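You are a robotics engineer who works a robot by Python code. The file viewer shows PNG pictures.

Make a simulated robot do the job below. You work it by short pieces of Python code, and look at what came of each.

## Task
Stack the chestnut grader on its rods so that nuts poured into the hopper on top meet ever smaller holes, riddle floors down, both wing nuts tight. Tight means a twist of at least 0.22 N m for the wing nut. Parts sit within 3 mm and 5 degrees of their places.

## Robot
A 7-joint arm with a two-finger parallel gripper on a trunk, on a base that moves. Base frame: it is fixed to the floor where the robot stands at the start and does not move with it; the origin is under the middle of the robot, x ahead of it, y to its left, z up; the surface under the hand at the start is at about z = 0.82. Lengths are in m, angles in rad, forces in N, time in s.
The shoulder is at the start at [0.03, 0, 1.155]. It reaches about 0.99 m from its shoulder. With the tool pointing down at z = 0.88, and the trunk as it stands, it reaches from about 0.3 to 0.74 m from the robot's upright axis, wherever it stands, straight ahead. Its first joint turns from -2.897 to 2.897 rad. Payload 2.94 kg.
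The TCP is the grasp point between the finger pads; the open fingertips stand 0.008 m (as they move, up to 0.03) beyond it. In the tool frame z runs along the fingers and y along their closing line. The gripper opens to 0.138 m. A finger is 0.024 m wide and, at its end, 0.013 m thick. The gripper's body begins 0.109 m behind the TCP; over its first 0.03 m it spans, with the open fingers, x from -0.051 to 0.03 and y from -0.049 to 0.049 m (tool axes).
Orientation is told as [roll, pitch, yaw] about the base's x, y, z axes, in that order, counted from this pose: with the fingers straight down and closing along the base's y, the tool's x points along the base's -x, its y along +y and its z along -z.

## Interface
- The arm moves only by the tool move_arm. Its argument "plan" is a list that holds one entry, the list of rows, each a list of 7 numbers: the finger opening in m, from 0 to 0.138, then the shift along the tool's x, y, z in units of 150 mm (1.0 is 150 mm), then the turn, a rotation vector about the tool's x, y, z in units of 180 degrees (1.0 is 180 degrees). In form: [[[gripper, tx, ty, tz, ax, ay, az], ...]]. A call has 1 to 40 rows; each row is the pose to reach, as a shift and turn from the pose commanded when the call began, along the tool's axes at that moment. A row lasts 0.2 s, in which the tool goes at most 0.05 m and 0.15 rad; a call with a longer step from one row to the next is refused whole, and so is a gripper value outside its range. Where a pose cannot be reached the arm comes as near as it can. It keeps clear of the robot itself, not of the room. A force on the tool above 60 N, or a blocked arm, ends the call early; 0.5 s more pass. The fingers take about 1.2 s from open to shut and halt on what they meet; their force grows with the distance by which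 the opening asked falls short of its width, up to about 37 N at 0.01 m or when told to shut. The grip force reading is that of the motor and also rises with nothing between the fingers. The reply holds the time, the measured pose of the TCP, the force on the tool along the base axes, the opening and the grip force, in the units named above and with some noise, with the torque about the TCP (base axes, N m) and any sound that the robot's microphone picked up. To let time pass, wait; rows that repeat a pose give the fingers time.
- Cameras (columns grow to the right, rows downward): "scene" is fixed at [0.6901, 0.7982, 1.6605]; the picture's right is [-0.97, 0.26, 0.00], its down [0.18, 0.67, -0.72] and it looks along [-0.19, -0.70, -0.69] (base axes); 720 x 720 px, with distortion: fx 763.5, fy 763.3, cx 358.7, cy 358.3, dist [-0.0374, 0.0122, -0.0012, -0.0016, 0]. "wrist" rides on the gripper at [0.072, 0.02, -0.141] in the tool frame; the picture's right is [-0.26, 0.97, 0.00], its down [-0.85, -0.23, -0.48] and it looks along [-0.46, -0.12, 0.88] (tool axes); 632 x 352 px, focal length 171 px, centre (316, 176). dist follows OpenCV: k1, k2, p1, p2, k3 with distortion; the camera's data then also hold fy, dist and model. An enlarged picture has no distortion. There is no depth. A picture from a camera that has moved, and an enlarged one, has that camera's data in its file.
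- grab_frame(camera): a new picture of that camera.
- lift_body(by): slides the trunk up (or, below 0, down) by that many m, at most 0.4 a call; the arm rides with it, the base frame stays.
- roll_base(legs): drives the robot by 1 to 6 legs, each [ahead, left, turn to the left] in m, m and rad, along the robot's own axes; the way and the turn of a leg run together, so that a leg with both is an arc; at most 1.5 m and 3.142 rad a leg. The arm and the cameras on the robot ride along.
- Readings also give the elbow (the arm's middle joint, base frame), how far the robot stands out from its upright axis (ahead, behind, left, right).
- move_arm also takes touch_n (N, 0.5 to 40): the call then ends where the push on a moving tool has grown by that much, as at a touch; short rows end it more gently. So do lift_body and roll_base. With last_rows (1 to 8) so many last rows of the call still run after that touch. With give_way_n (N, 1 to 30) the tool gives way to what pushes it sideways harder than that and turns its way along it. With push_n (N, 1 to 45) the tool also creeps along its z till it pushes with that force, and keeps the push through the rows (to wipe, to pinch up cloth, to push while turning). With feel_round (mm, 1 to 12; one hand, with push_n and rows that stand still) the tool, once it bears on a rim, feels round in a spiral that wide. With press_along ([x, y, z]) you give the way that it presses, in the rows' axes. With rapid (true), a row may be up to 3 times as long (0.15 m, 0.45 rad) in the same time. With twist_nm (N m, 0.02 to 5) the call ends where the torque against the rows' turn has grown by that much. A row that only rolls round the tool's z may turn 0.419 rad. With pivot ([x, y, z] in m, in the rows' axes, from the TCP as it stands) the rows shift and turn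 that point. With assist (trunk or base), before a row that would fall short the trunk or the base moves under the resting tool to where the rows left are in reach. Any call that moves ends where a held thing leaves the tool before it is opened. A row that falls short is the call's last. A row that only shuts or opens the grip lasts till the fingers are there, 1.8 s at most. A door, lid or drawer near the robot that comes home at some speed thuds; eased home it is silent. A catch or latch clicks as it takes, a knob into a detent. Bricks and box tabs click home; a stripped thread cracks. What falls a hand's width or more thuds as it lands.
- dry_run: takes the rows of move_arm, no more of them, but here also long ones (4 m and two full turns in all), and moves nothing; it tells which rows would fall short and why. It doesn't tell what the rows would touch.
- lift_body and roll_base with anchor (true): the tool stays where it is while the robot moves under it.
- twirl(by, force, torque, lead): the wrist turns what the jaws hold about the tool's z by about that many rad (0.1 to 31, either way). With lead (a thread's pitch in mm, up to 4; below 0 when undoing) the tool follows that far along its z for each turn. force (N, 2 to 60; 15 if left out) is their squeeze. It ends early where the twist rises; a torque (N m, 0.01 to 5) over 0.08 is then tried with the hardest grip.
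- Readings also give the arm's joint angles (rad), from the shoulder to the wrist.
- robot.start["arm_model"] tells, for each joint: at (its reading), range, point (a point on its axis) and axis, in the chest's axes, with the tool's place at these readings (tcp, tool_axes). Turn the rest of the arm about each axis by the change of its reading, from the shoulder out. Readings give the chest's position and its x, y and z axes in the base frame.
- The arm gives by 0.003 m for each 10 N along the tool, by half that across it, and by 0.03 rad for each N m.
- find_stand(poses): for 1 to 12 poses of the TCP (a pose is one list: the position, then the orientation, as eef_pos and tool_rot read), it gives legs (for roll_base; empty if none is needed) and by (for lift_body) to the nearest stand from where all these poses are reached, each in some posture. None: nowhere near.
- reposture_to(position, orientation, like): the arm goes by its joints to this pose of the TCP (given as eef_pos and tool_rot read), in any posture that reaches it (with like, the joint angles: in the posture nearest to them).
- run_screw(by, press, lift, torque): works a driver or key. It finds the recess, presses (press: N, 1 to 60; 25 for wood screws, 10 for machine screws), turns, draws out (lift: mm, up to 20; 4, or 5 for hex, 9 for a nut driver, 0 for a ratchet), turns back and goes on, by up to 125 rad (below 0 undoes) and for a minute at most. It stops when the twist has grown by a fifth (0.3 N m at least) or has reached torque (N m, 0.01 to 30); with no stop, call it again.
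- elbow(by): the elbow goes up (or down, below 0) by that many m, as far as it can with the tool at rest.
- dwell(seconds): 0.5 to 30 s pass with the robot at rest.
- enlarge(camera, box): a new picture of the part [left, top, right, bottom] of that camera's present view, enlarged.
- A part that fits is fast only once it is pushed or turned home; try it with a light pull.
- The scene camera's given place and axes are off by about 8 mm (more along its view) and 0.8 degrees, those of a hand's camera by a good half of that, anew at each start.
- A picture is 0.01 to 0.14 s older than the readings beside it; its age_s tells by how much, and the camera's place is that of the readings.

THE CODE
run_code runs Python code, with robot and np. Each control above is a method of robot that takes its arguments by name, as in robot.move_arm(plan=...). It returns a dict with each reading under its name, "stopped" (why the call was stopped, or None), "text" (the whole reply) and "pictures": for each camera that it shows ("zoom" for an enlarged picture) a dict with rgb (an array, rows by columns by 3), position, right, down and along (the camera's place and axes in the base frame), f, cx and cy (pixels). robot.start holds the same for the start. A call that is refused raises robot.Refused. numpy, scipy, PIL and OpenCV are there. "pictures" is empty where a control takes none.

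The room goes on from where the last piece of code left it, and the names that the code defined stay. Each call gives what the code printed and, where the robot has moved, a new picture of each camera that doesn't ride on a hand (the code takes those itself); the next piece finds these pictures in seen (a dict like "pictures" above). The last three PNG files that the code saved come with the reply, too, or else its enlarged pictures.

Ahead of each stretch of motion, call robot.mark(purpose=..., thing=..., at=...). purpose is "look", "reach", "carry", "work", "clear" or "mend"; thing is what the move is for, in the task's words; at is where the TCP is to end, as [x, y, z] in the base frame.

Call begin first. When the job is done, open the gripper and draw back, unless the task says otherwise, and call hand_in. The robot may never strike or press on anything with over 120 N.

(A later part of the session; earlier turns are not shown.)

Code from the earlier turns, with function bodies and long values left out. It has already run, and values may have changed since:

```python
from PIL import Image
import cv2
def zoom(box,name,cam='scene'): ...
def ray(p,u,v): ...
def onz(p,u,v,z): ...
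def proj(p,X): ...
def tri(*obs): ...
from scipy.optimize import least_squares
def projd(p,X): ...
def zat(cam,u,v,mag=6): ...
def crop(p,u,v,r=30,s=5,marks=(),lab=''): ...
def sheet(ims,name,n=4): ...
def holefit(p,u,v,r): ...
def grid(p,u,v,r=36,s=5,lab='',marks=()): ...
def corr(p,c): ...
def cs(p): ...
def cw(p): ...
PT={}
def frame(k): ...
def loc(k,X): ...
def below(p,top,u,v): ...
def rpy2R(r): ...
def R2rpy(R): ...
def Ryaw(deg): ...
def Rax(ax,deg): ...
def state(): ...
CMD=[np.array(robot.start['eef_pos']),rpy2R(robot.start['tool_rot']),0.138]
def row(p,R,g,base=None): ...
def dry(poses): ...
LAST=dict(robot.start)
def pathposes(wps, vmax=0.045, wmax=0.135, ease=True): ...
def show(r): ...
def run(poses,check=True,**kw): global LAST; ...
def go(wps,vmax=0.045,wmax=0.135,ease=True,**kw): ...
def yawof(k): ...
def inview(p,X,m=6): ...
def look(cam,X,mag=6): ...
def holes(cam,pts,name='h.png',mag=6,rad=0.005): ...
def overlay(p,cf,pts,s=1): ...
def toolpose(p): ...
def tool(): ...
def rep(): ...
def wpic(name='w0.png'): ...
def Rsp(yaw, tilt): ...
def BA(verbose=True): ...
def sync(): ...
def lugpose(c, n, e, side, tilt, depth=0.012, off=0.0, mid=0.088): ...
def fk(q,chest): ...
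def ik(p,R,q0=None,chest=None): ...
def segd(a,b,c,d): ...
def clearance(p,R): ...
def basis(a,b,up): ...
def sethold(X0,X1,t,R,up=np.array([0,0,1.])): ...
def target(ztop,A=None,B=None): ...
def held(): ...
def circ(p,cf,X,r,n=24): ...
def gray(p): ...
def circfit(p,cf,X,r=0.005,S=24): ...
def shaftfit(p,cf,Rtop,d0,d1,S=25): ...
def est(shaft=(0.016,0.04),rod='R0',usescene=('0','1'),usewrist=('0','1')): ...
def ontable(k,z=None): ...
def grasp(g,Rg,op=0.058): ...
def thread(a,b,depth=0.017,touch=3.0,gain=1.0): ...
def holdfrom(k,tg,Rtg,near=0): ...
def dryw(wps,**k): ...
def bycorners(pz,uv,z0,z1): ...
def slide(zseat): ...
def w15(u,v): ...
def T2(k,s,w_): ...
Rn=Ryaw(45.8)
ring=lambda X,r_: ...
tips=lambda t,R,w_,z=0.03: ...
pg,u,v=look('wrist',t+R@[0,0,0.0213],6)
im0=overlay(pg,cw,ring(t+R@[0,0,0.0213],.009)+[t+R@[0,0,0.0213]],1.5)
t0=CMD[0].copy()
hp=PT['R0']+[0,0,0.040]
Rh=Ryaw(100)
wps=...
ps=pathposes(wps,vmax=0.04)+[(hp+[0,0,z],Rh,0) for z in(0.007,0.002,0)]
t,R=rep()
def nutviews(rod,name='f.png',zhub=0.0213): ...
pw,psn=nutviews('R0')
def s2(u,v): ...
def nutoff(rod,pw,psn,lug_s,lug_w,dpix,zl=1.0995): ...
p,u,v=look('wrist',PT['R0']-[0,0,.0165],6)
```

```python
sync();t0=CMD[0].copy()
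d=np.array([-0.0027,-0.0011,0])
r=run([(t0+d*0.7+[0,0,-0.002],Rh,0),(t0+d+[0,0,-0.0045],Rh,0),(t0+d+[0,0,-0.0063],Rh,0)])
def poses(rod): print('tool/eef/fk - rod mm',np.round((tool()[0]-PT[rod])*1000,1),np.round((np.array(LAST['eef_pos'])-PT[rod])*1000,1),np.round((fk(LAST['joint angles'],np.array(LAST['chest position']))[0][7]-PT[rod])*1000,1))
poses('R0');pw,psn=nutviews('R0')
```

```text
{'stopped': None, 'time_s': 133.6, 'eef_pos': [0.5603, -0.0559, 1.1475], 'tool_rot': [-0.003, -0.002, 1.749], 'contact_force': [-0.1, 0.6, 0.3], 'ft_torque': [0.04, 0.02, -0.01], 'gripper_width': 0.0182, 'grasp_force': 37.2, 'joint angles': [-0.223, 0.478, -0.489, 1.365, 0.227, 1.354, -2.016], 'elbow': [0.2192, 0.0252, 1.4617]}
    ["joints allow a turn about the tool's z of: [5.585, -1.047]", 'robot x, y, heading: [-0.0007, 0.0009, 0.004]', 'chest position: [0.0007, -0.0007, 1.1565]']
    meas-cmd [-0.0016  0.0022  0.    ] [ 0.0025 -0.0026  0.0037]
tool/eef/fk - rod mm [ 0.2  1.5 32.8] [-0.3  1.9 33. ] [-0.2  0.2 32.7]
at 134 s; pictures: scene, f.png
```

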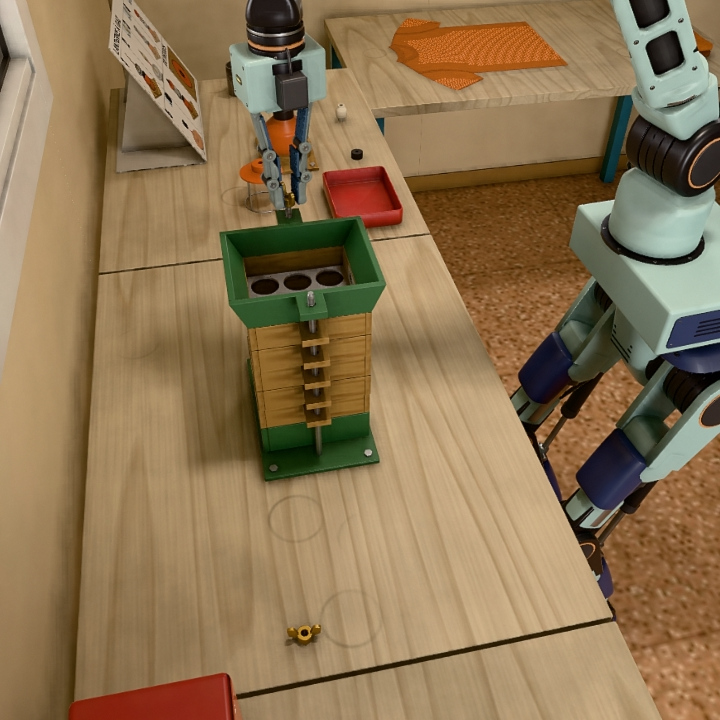

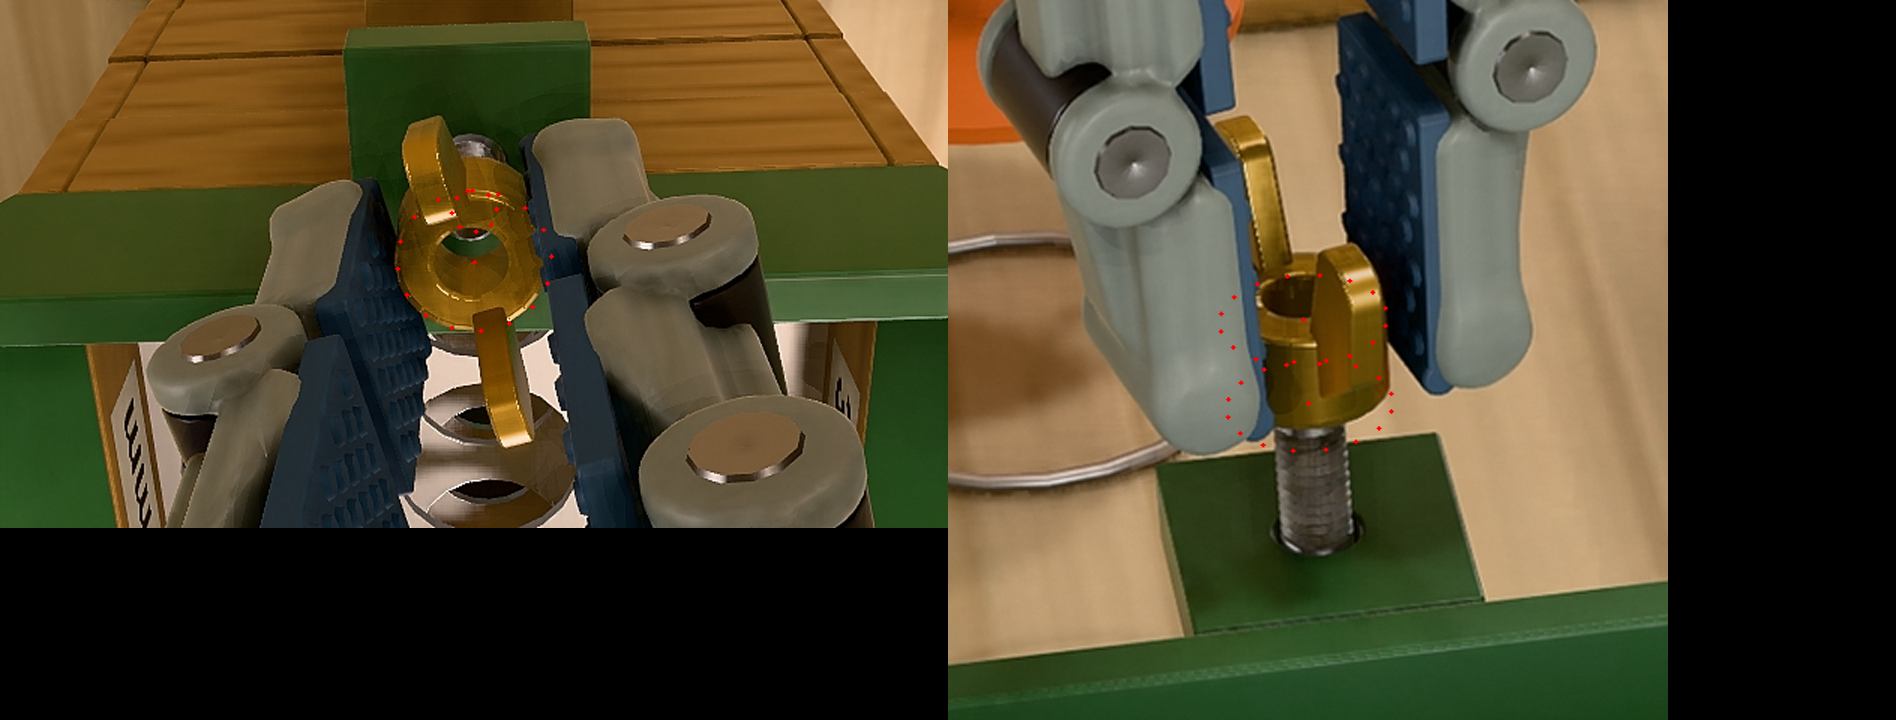

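```python
for zl in(1.0978,1.0982): off=nutoff('R0',pw,psn,[(1157,464),(1437,433)],[(344,45),(590,41)],(-2,-23),zl)
t,R=tool();Hc=t+R@[0,0,0.0213]
sub=dict(pw);sub['rgb']=pw['rgb'][120:220,256:376];sub['cx']=pw['cx']-256;sub['cy']=pw['cy']-120
Image.fromarray(overlay(sub,cw,ring(PT['R0'],.00275)+ring(PT['R0']-[0,0,.0013],.004),8)).save('g.png')
```

```text
lug [array([ 0.5753, -0.076 ,  1.0978]), array([ 0.544 , -0.0741,  1.0978])] pose error mm [-0.4316 -1.7262  1.7369] res [ 1.2  1.  -0.4 -0.9  0.9  0. ]
nut bottom - rod tip mm [-0.2707 -0.0399  2.5319]
lug [array([ 0.5754, -0.0754,  1.0982]), array([ 0.5441, -0.0735,  1.0982])] pose error mm [-0.3372 -1.1045  2.1234] res [ 1.2  1.  -0.4 -0.9  0.9  0.1]
nut bottom - rod tip mm [-0.1763  0.5818  2.9184]
at 134 s; pictures: g.png
```

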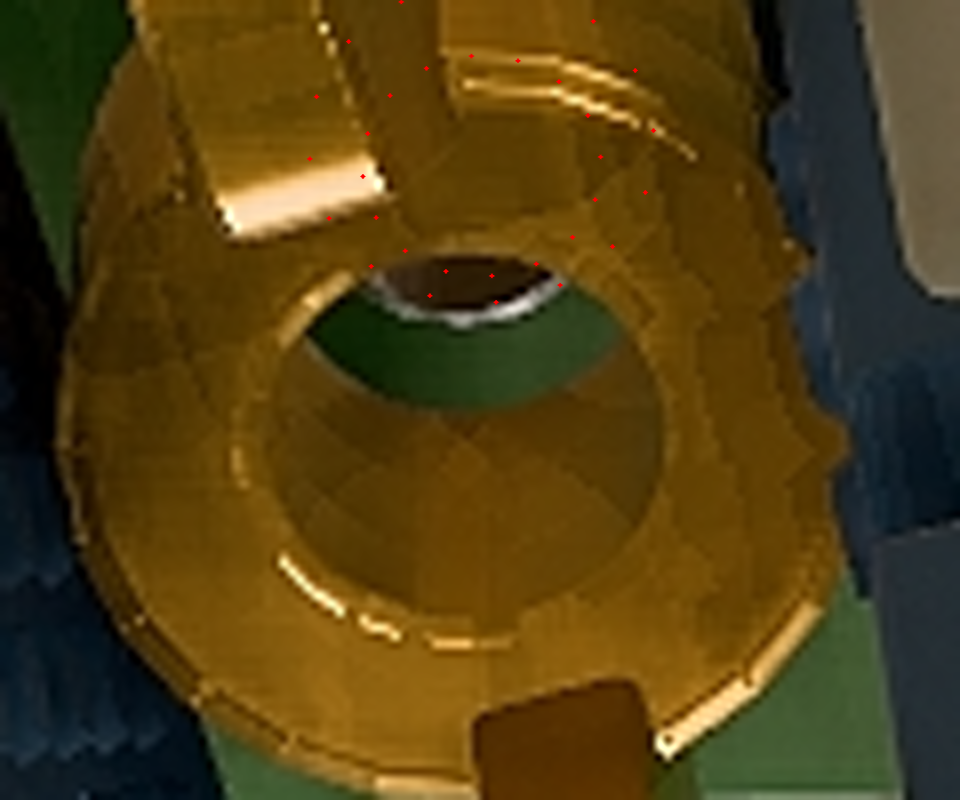

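```python
sync();t0=CMD[0].copy();Rh=CMD[1].copy()
r=run([(t0+[0.0002,0,-z],Rh,0) for z in np.arange(0.001,0.0086,0.001)],touch_n=3.0)
poses('R0');pw,psn=nutviews('R0')
```

```text
{'stopped': None, 'time_s': 135.6, 'eef_pos': [0.5608, -0.0565, 1.139], 'tool_rot': [-0.003, -0.002, 1.749], 'contact_force': [-0.1, 0.0, -0.5], 'ft_torque': [0.02, 0.01, -0.02], 'gripper_width': 0.0182, 'grasp_force': 36.9, 'joint angles': [-0.246, 0.489, -0.522, 1.381, 0.248, 1.337, -2.032], 'elbow': [0.223, 0.0305, 1.4622]}
    ["joints allow a turn about the tool's z of: [5.585, -1.047]", 'robot x, y, heading: [-0.0007, 0.0009, 0.004]', 'chest position: [0.0006, -0.0007, 1.1566]']
    meas-cmd [-0.0002 -0.0002 -0.0003] [-0.0027 -0.0024  0.0005]
tool/eef/fk - rod mm [ 1.9  0.7 25.8] [ 0.2  1.3 24.5] [ 0.1  0.6 24.6]
at 136 s; pictures: scene, f.png
```

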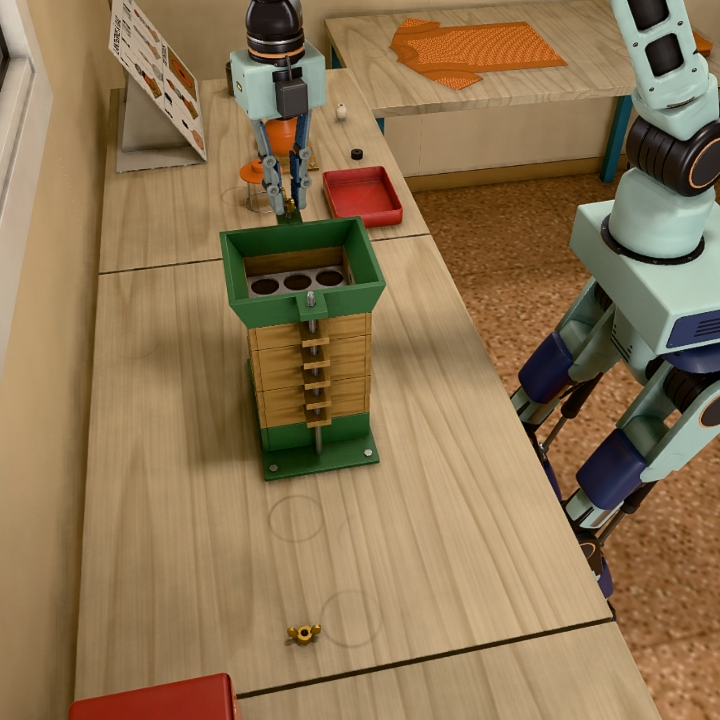

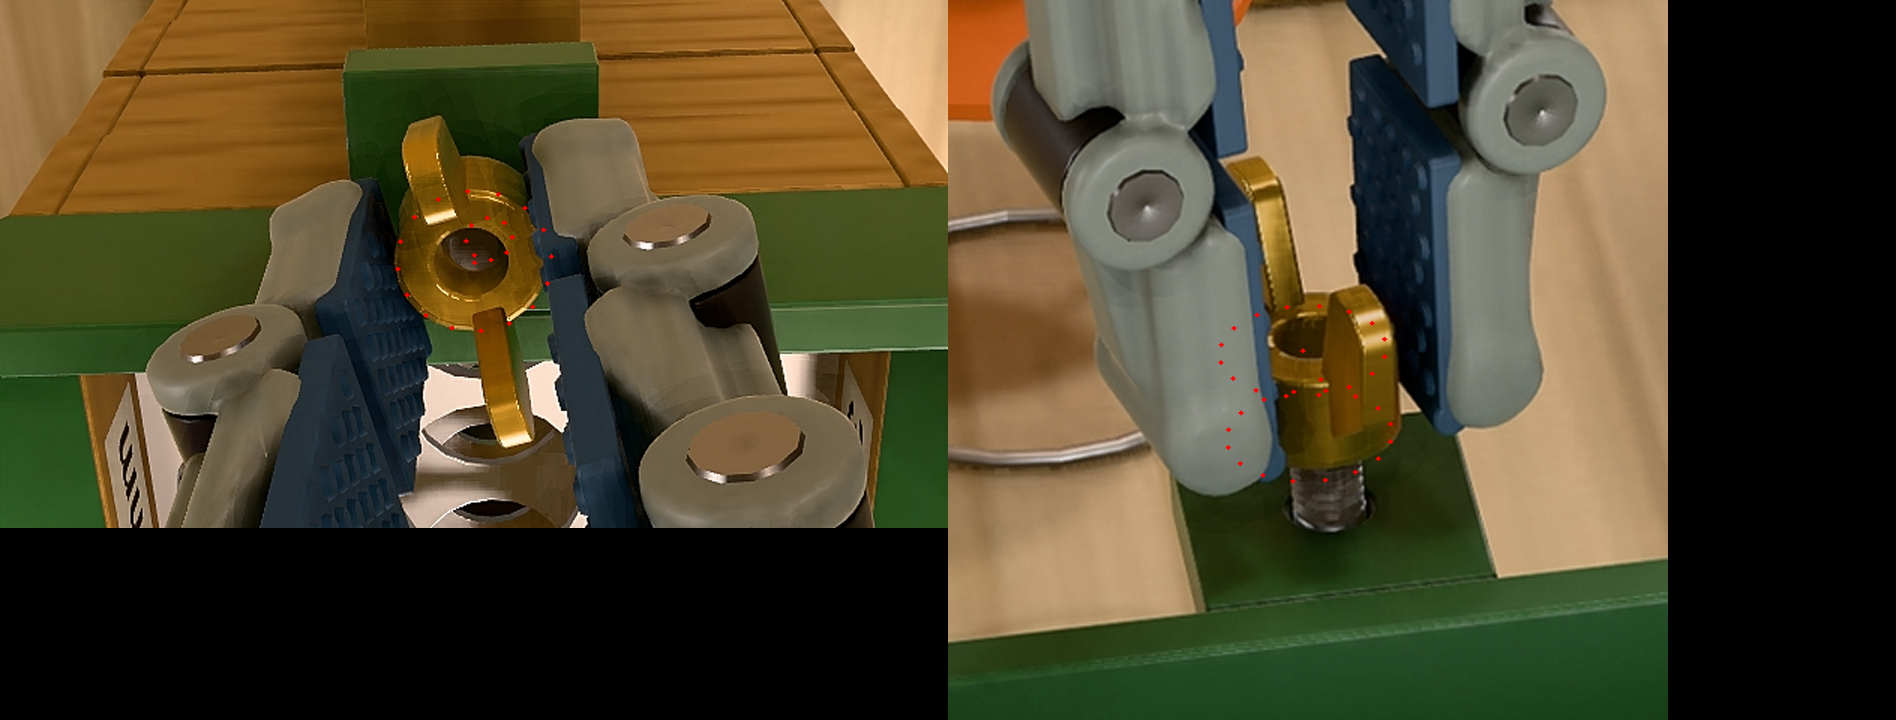

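```python
t0=CMD[0].copy()
r=run([(t0+[0,0,-z],Rh,0) for z in np.arange(0.001,0.0096,0.001)],touch_n=3.0)
poses('R0');pw,psn=nutviews('R0')
```

```text
{'stopped': "stopped in row 8: the force on the tool changed by as much as was asked; the commanded pose now lies on the row's line, as far along as the tool got", 'time_s': 137.8, 'eef_pos': [0.5603, -0.0559, 1.1343], 'tool_rot': [-0.002, -0.002, 1.749], 'contact_force': [0.8, 0.1, 1.0], 'ft_torque': [-0.03, 0.03, 0.0], 'gripper_width': 0.0182, 'grasp_force': 36.9, 'joint angles': [-0.246, 0.49, -0.518, 1.391, 0.248, 1.323, -2.032], 'elbow': [0.224, 0.0321, 1.4597]}
    ["joints allow a turn about the tool's z of: [5.585, -1.047]", 'robot x, y, heading: [-0.0007, 0.0009, 0.004]', 'chest position: [0.0006, -0.0007, 1.1565]', "stopped in row 8: the force on the tool changed by as much as was asked; the commanded pose now lies on the row's line, as far along as the tool got"]
    meas-cmd [0. 0. 0.] [0. 0. 0.]
tool/eef/fk - rod mm [ 0.1  1.2 19.5] [-0.3  1.9 19.8] [ 0.7  1.4 20.3]
at 138 s; pictures: scene, f.png
```

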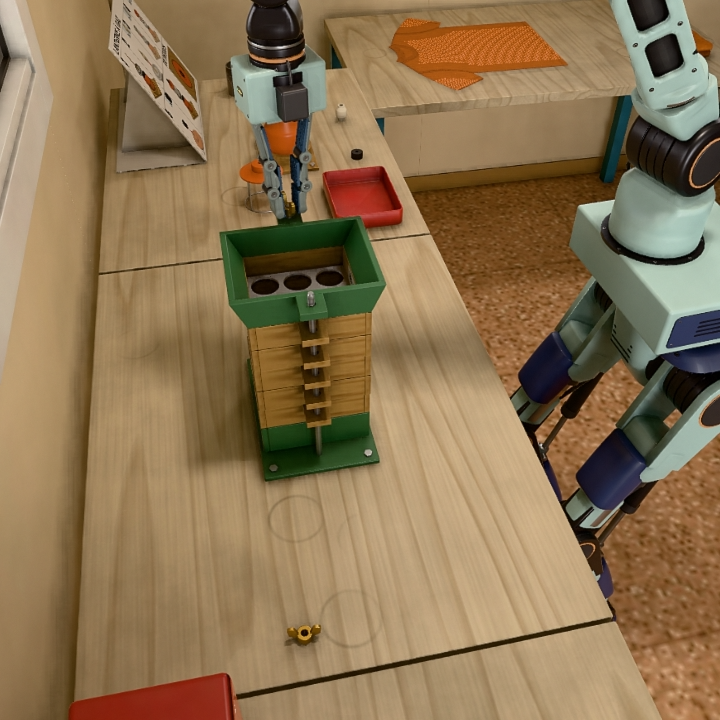

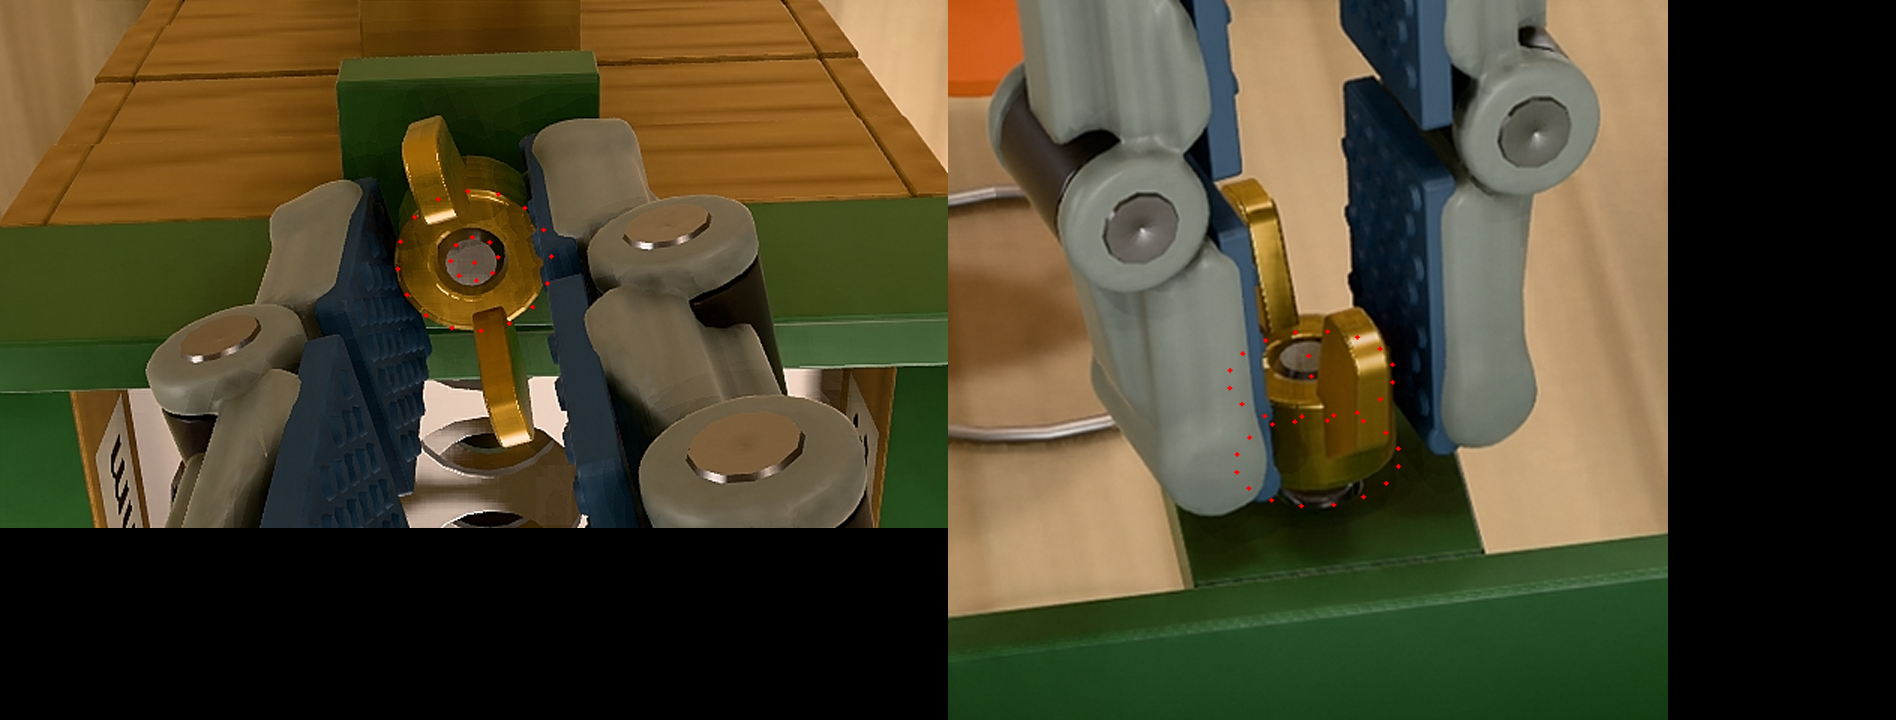

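```python
def raw(rows,**kw):
    global LAST
    r=robot.move_arm(plan=[rows],**kw);LAST=r;show(r);sync();CMD[2]=rows[-1][0];return r
def rollrows(ang,g,step=0.36,a0=0.0):
    n=int(np.ceil(abs(ang)/step-1e-9));return [[g,0,0,0,0,0,float((a0+ang*(i+1)/n)/np.pi)] for i in range(n)]
def tipview(rod,name='f.png'):
    psn,u2,v2=look('scene',PT[rod]-[0,0,0.004],6);sub=psn['rgb'][220:500,220:500]
    t,R=tool();pw,u,v=look('wrist',t+R@[0,0,0.0213],6)
    sheet([cv2.resize(pw['rgb'],None,fx=1.5,fy=1.5,interpolation=cv2.INTER_CUBIC),cv2.resize(sub,None,fx=2.5,fy=2.5,interpolation=cv2.INTER_CUBIC)],name)
robot.mark(purpose='work',thing='wing nut',at=(PT['R0']+[0,0,0.015]).tolist())
r=raw(rollrows(4.85,0.0,0.33),push_n=4.0,twist_nm=0.25)
poses('R0');tipview('R0')
```

```text
{'stopped': None, 'time_s': 141.3, 'eef_pos': [0.5599, -0.0569, 1.1342], 'tool_rot': [0.001, 0.0, -3.107], 'contact_force': [-2.3, -0.3, 1.6], 'ft_torque': [-0.08, 0.01, 0.02], 'gripper_width': 0.0182, 'grasp_force': 36.5, 'joint angles': [-0.644, 0.822, -1.346, 1.398, 0.796, 1.527, 2.459], 'elbow': [0.2628, 0.1355, 1.3964]}
    ["joints allow a turn about the tool's z of: [0.698, -5.934]", 'robot x, y, heading: [-0.0007, 0.0009, 0.004]', 'chest position: [-0.0004, -0.0012, 1.1584]']
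tool/eef/fk - rod mm [-1.   1.3 18.3] [-0.7  0.9 19.7] [-1.6 -0.6 20. ]
at 141 s; pictures: scene, f.png
```

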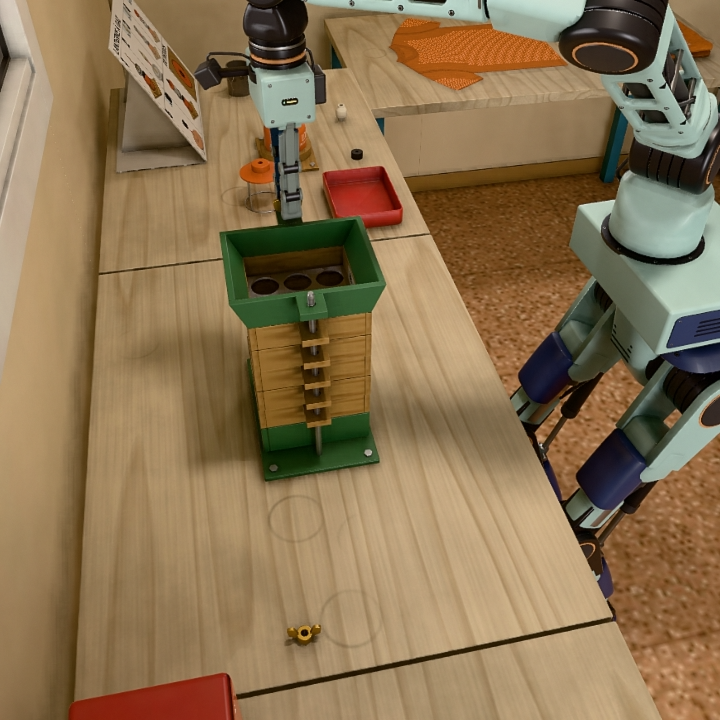

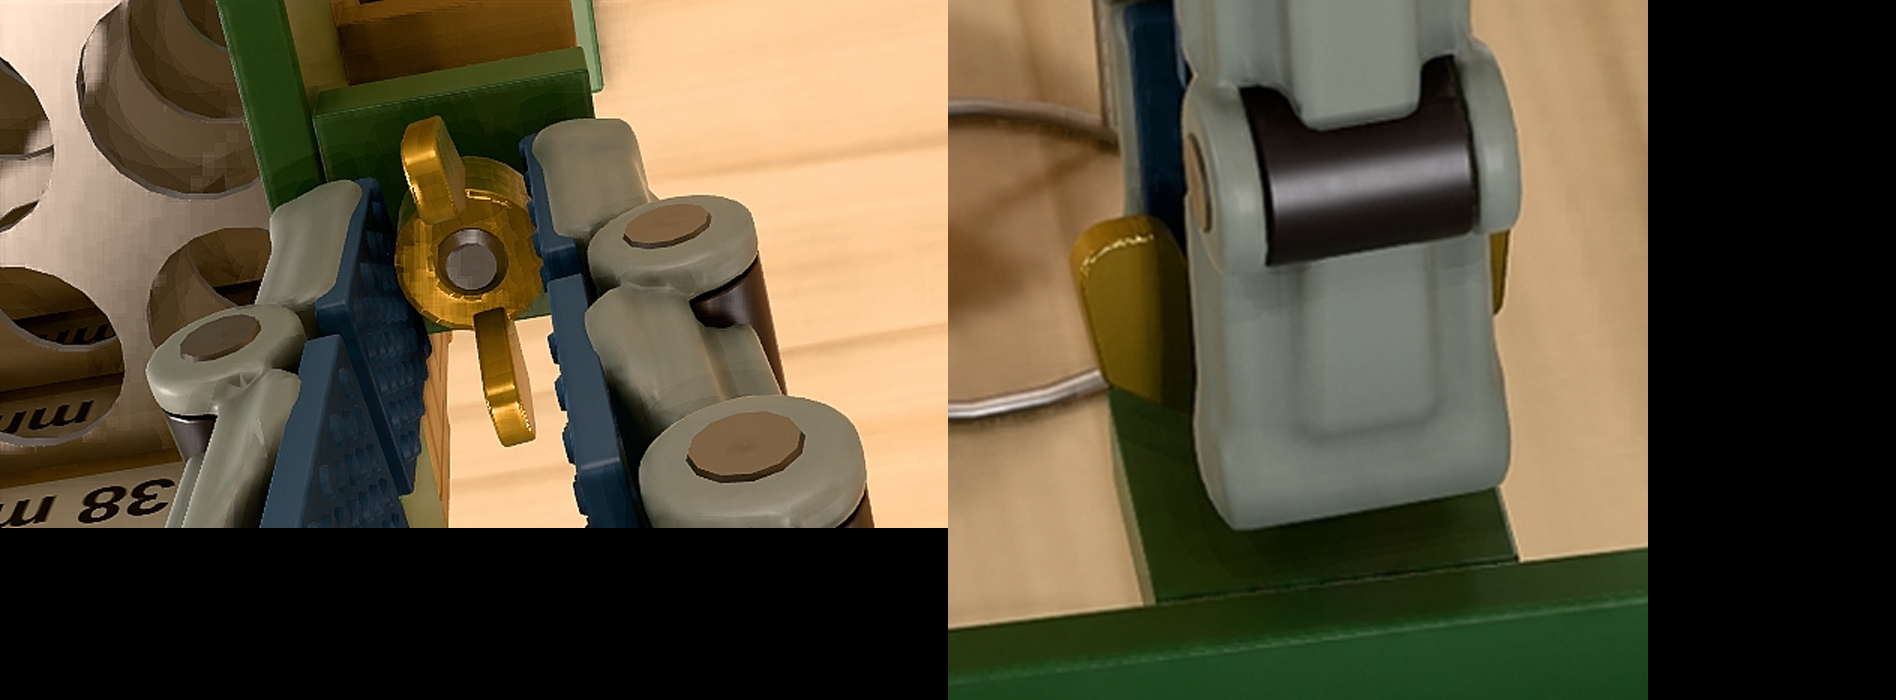

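```python
def regrip(back=np.pi,dz=0.0006,dxy=(0,0),op=0.05):
    R=CMD[1];s=R.T@np.array([dxy[0],dxy[1],-dz])/0.15;s=[float(a) for a in s]
    rows=[[op,0,0,0,0,0,0],[op,*s,0,0,-0.14/np.pi]]
    n=int(np.ceil((back-0.14)/0.41))
    rows+=[[op,*s,0,0,float(-(0.14+(back-0.14)*(i+1)/n)/np.pi)] for i in range(n)]
    rows+=[[0.0,*s,0,0,float(-back/np.pi)]]
    return rows
rows=regrip(dz=0.0)
r=raw(rows[:-1]);poses('R0');tipview('R0')
```

```text
{'stopped': None, 'time_s': 144.3, 'eef_pos': [0.5601, -0.0565, 1.132], 'tool_rot': [0.001, -0.001, 0.039], 'contact_force': [-0.3, 0.8, -0.2], 'ft_torque': [-0.03, 0.02, 0.03], 'gripper_width': 0.0501, 'grasp_force': 0.0, 'joint angles': [-0.367, 0.529, -0.707, 1.401, 0.344, 1.333, -0.393], 'elbow': [0.2308, 0.0538, 1.4547]}
    ["joints allow a turn about the tool's z of: [3.84, -2.793]", 'robot x, y, heading: [-0.0007, 0.0009, 0.004]', 'chest position: [0.0001, -0.001, 1.1581]']
tool/eef/fk - rod mm [-0.2  0.5 18.3] [-0.5  1.3 17.5] [-0.6  0.1 19.3]
at 144 s; pictures: scene, f.png
```

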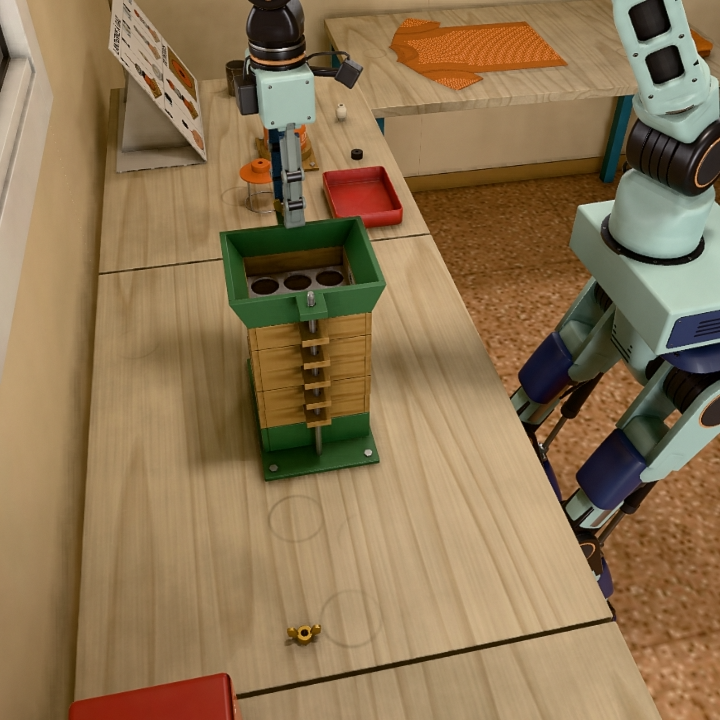

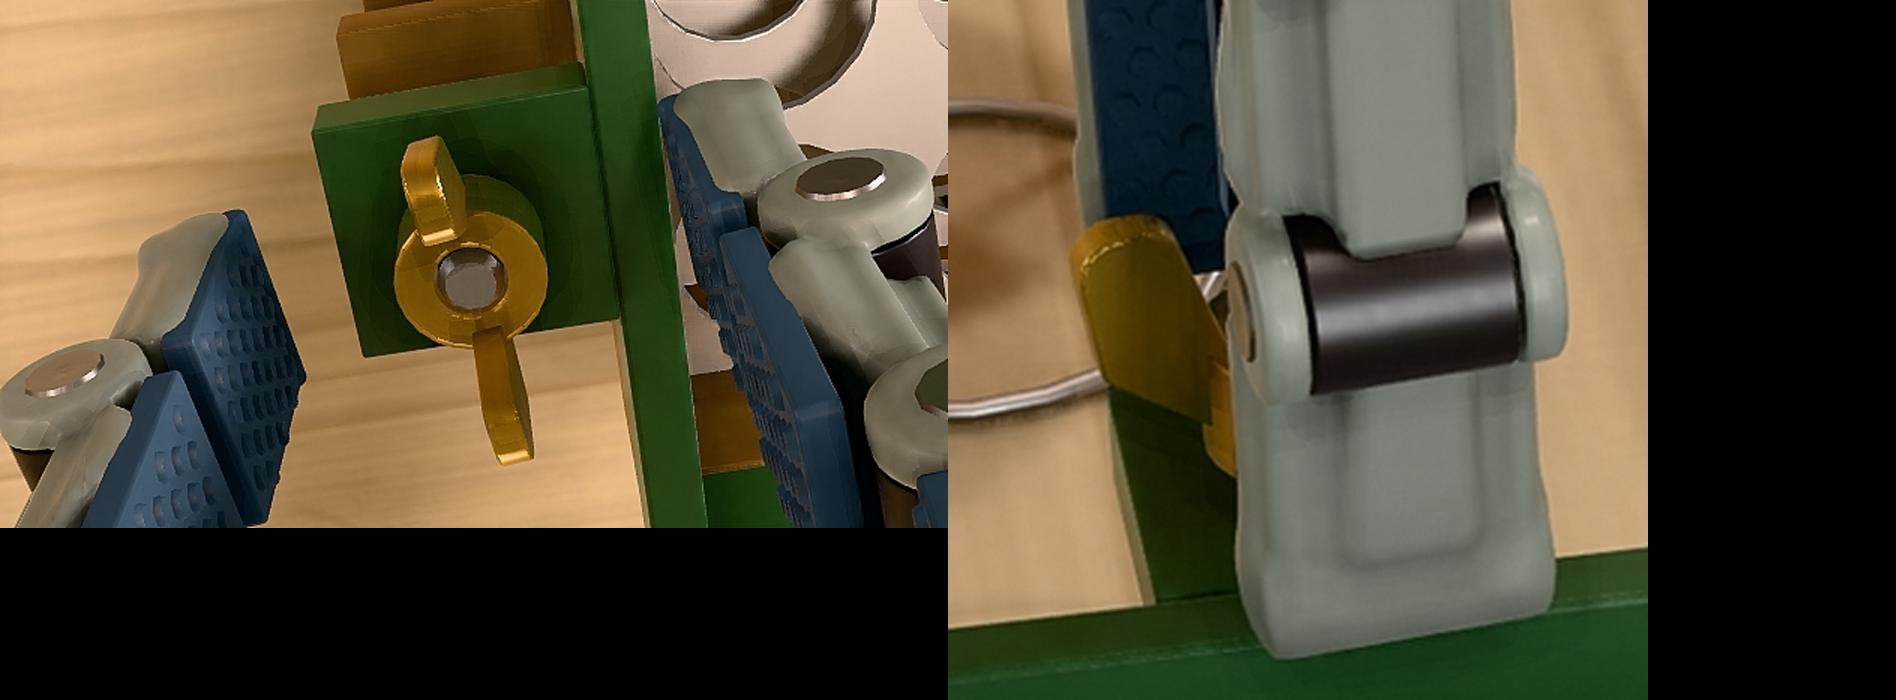

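```python
s=[float(a) for a in CMD[1].T@np.array([0.0011,0,0])/0.15]
r=raw([[0.05,*s,0,0,0],[0.0,*s,0,0,0]])
r=raw(rollrows(np.radians(103),0.0,0.37),twist_nm=0.15);poses('R0');tipview('R0','f0.png')
r=raw([[0.05,0,0,0,0,0,0]]);tipview('R0','f1.png')
r=raw(regrip(dz=0.0003)[1:-1]);poses('R0');tipview('R0','f2.png')
```

```text
{'stopped': None, 'time_s': 145.4, 'eef_pos': [0.5616, -0.0567, 1.132], 'tool_rot': [0.0, -0.001, 0.037], 'contact_force': [0.0, -2.1, 0.4], 'ft_torque': [-0.04, 0.01, -0.01], 'gripper_width': 0.0181, 'grasp_force': 36.5, 'joint angles': [-0.365, 0.534, -0.707, 1.395, 0.346, 1.335, -0.391], 'elbow': [0.2274, 0.0532, 1.456]}
    ["joints allow a turn about the tool's z of: [3.84, -2.793]", 'robot x, y, heading: [-0.0007, 0.0009, 0.004]', 'chest position: [0.0001, -0.0011, 1.1581]']
{'stopped': None, 'time_s': 146.8, 'eef_pos': [0.5593, -0.0583, 1.1321], 'tool_rot': [0.0, -0.001, -1.763], 'contact_force': [-1.9, -3.1, -0.1], 'ft_torque': [-0.04, -0.02, 0.04], 'gripper_width': 0.0181, 'grasp_force': 36.7, 'joint angles': [-0.562, 0.677, -1.091, 1.398, 0.593, 1.417, 1.241], 'elbow': [0.2471, 0.1017, 1.43]}
    ["joints allow a turn about the tool's z of: [2.094, -4.712]", 'robot x, y, heading: [-0.0007, 0.0009, 0.004]', 'chest position: [0.0001, -0.0008, 1.1585]']
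tool/eef/fk - rod mm [-0.6  0.5 18.2] [-1.3 -0.5 17.6] [-0.  -1.2 17.9]
{'stopped': None, 'time_s': 147.6, 'eef_pos': [0.5612, -0.0555, 1.1309], 'tool_rot': [0.0, -0.001, -1.763], 'contact_force': [-0.2, 0.6, -0.3], 'ft_torque': [0.0, 0.02, 0.0], 'gripper_width': 0.0498, 'grasp_force': 0.0, 'joint angles': [-0.564, 0.677, -1.089, 1.398, 0.595, 1.417, 1.244], 'elbow': [0.2454, 0.1019, 1.4277]}
    ['mean force: [-0.48, -1.03, -0.64]', "joints allow a turn about the tool's z of: [2.094, -4.712]", 'robot x, y, heading: [-0.0007, 0.0009, 0.004]', 'chest position: [0.0002, -0.0003, 1.1585]']
{'stopped': None, 'time_s': 149.8, 'eef_pos': [0.5614, -0.0559, 1.1312], 'tool_rot': [-0.001, 0.0, 1.384], 'contact_force': [-0.3, 0.4, -0.9], 'ft_torque': [-0.01, 0.03, -0.01], 'gripper_width': 0.05, 'grasp_force': 0.1, 'joint angles': [-0.192, 0.48, -0.435, 1.396, 0.202, 1.309, -1.635], 'elbow': [0.2247, 0.0237, 1.4632]}
    ["joints allow a turn about the tool's z of: [5.236, -1.571]", 'robot x, y, heading: [-0.0007, 0.0009, 0.004]', 'chest position: [0.0001, -0.0007, 1.1577]']
tool/eef/fk - rod mm [ 0.7  1.3 18.4] [ 0.8  1.9 16.7] [ 0.1 -0.1 18.2]
at 150 s; pictures: scene, f0.png, f1.png, f2.png
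```

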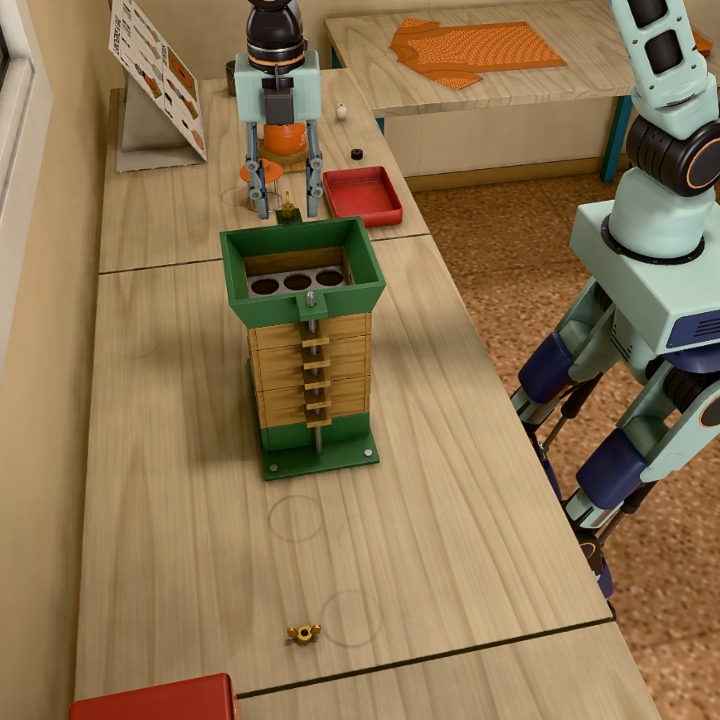

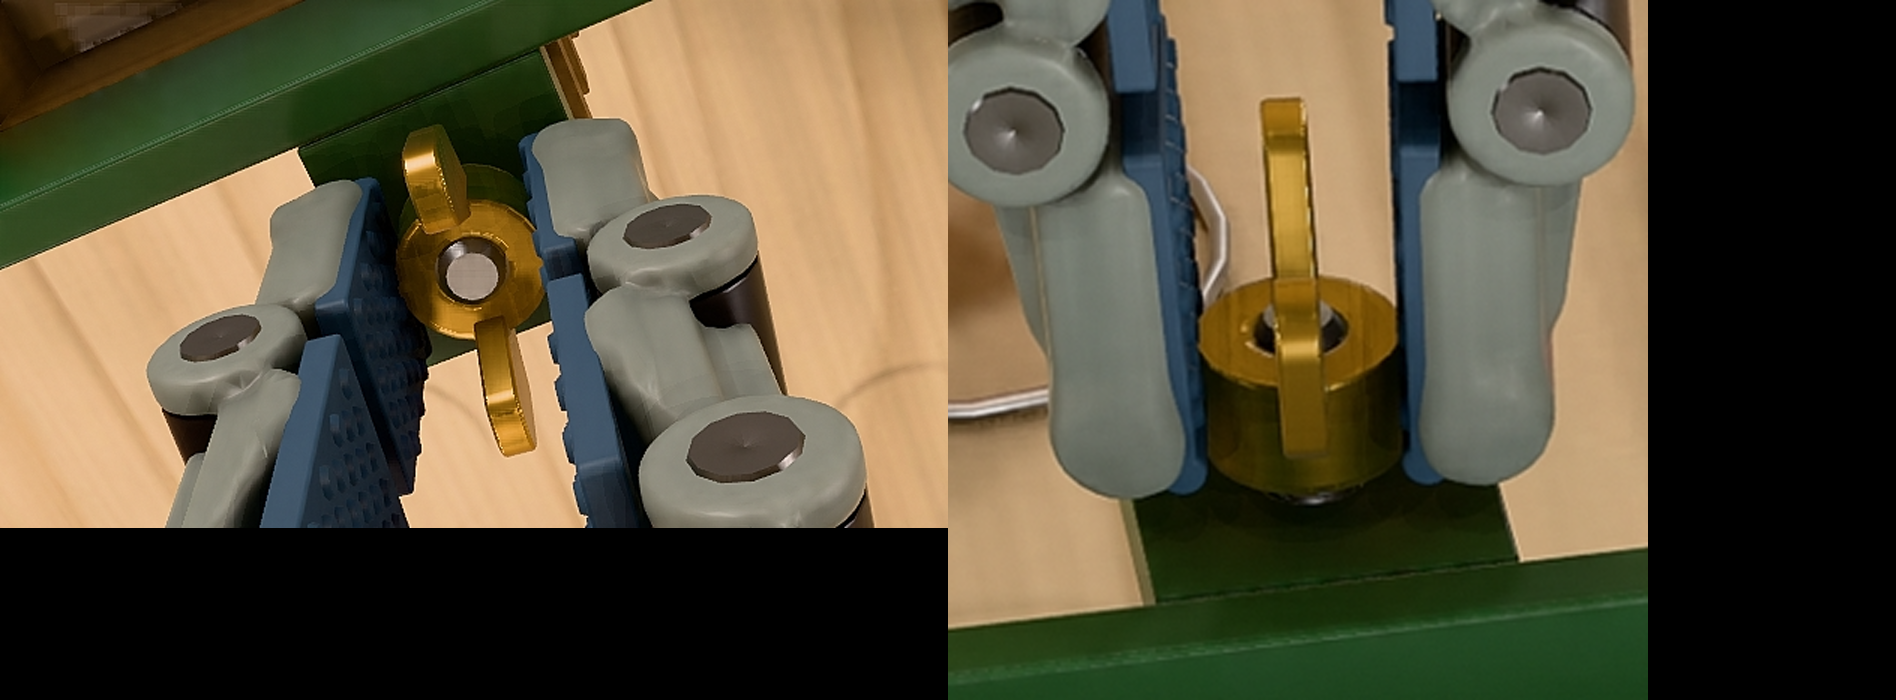

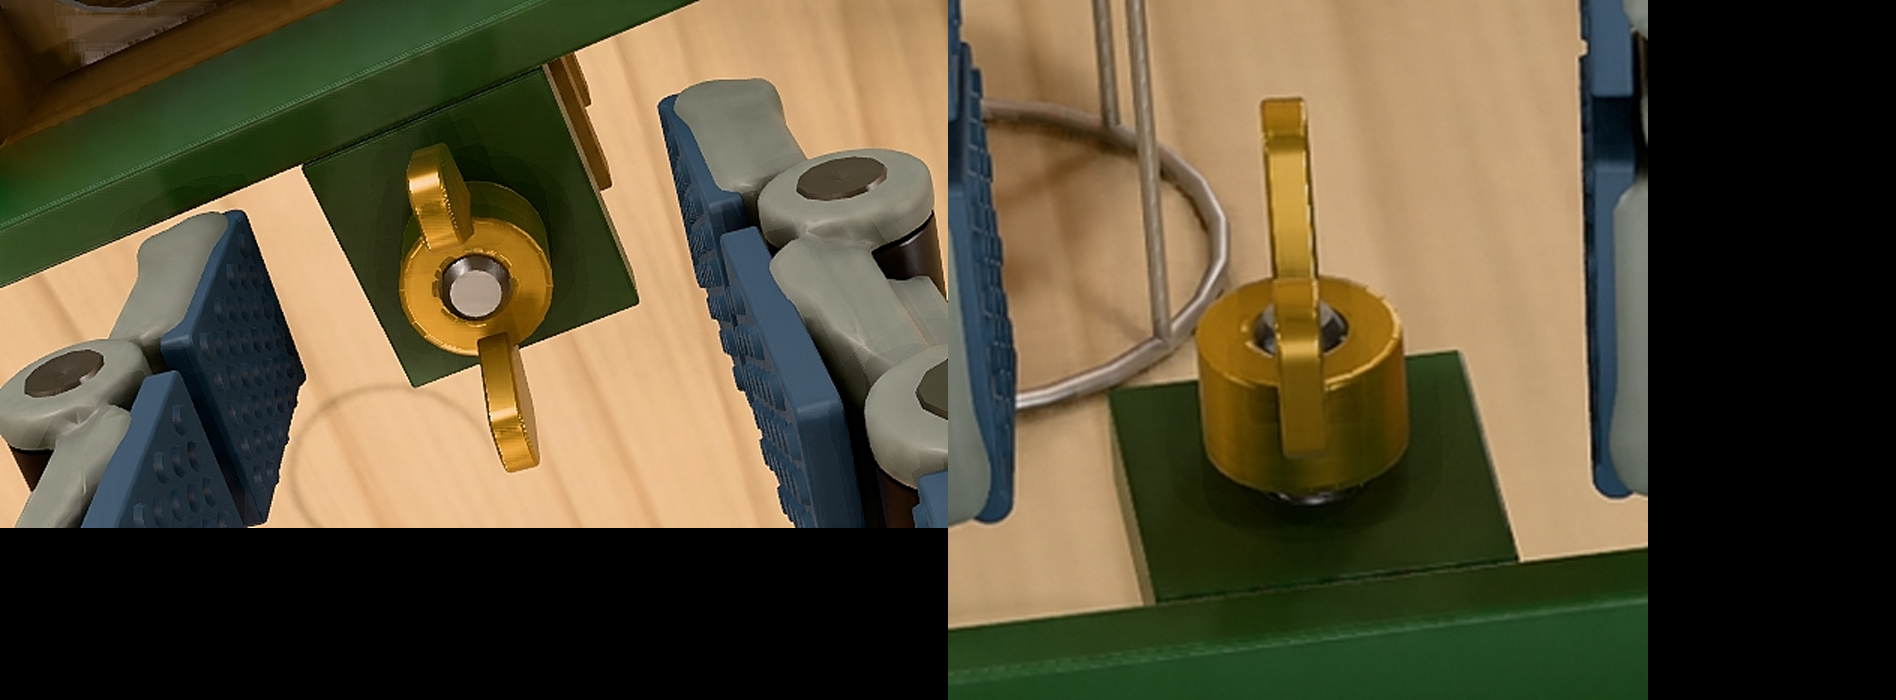

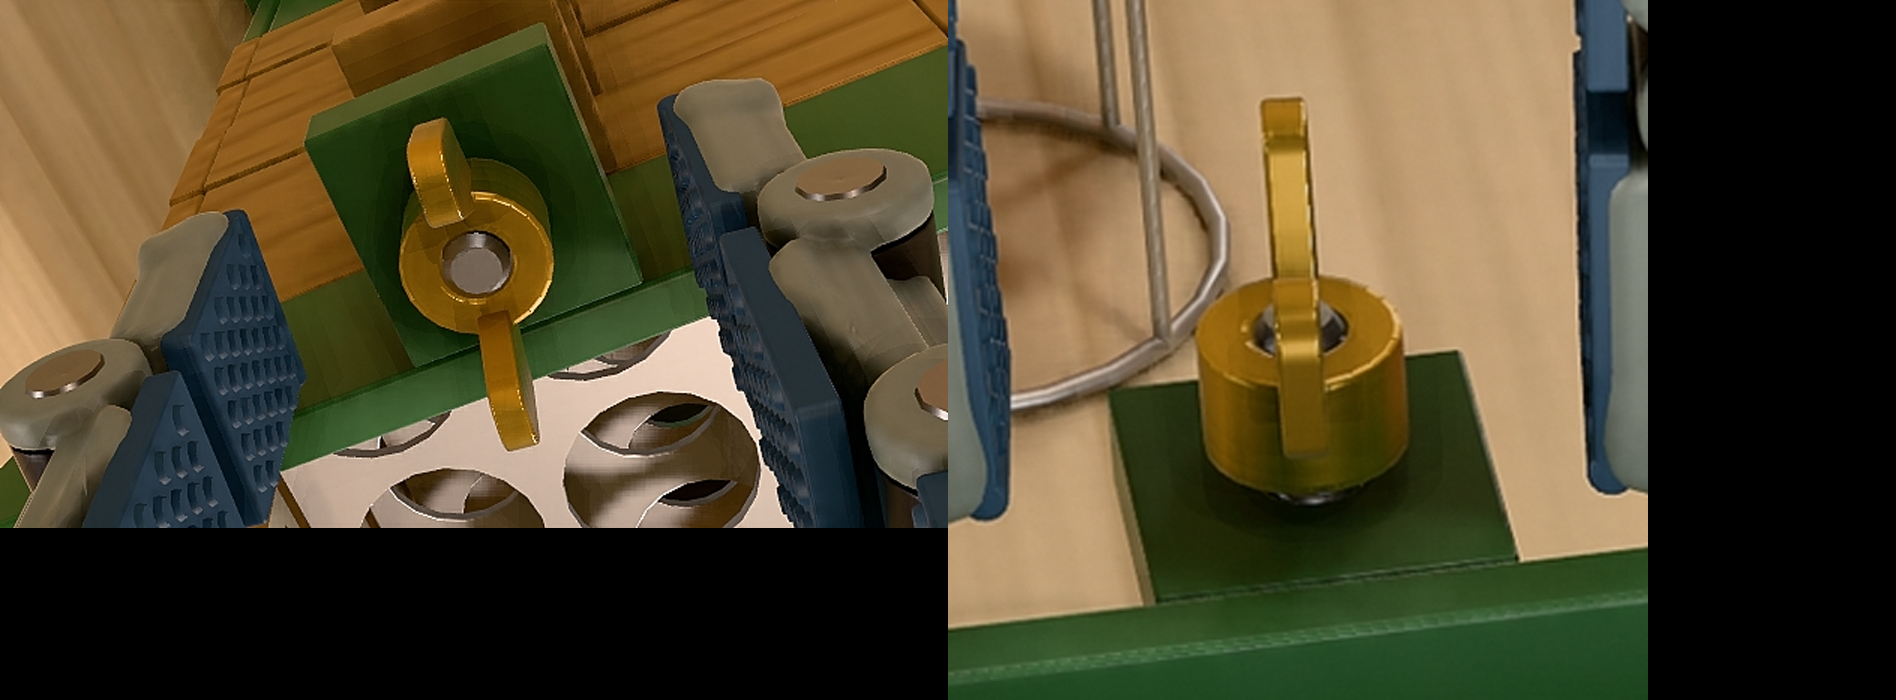

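```python
import io,contextlib
def quiet(f,*a,**k):
    with contextlib.redirect_stdout(io.StringIO()): r=f(*a,**k)
    print(r['stopped'],r['time_s'],r['eef_pos'],round(np.degrees(r['tool_rot'][2])),'F',r['contact_force'],'T',r['ft_torque'],r['gripper_width'],'j7',r['joint angles'][6],[l for l in r['text'].split('\n') if 'heard' in l or 'twist' in l or 'torque' in l and 'ft_' not in l]);return r
s=[float(a) for a in CMD[1].T@np.array([-0.0002,-0.0012,0])/0.15]
r=quiet(raw,[[0.05,*s,0,0,0],[0.0,*s,0,0,0]])
for i in range(5):
    r=quiet(raw,rollrows(np.pi,0.0,0.40),twist_nm=0.14)
    if r['stopped'] or i==4: break
    r=quiet(raw,regrip(dz=0.00025))
poses('R0');tipview('R0')
```

```text
None 150.9 [0.5604, -0.0578, 1.132] 79 F [-1.0, -0.7, 0.4] T [0.0, 0.05, 0.0] 0.0182 j7 -1.635 []
None 153.0 [0.5595, -0.0575, 1.1318] -101 F [-3.9, 1.0, -0.6] T [0.02, -0.04, 0.07] 0.0182 j7 1.246 []
None 156.7 [0.5595, -0.0576, 1.1321] 79 F [-0.5, 0.8, -0.9] T [0.0, 0.03, 0.0] 0.0182 j7 -1.63 []
None 158.9 [0.5594, -0.0578, 1.1315] -101 F [-4.0, -0.1, 0.0] T [-0.01, -0.02, 0.04] 0.0182 j7 1.255 []
None 162.8 [0.5595, -0.0577, 1.1319] 79 F [-0.5, -0.5, 0.5] T [0.0, 0.03, 0.04] 0.0182 j7 -1.623 []
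None 165.4 [0.5593, -0.0577, 1.1313] -101 F [-1.6, 0.9, -2.0] T [0.02, -0.08, -0.05] 0.0182 j7 1.25 []
None 169.7 [0.5606, -0.0572, 1.1329] 79 F [-1.9, 0.6, 2.3] T [-0.01, 0.02, 0.05] 0.0182 j7 -1.623 []
None 171.9 [0.5605, -0.0568, 1.1323] -101 F [-0.1, 1.7, 2.0] T [0.07, -0.02, 0.03] 0.0182 j7 1.264 []
None 175.4 [0.5602, -0.0575, 1.1324] 79 F [-1.6, 1.1, 0.1] T [0.03, 0.05, 0.03] 0.0182 j7 -1.621 []
None 177.6 [0.5609, -0.0575, 1.13] -101 F [-2.8, 1.0, 0.4] T [0.04, -0.01, 0.03] 0.0182 j7 1.262 []
tool/eef/fk - rod mm [ 0.1  0.5 16.1] [ 0.3  0.3 15.5] [ 0.3  2.6 17.1]
at 178 s; pictures: scene, f.png
```

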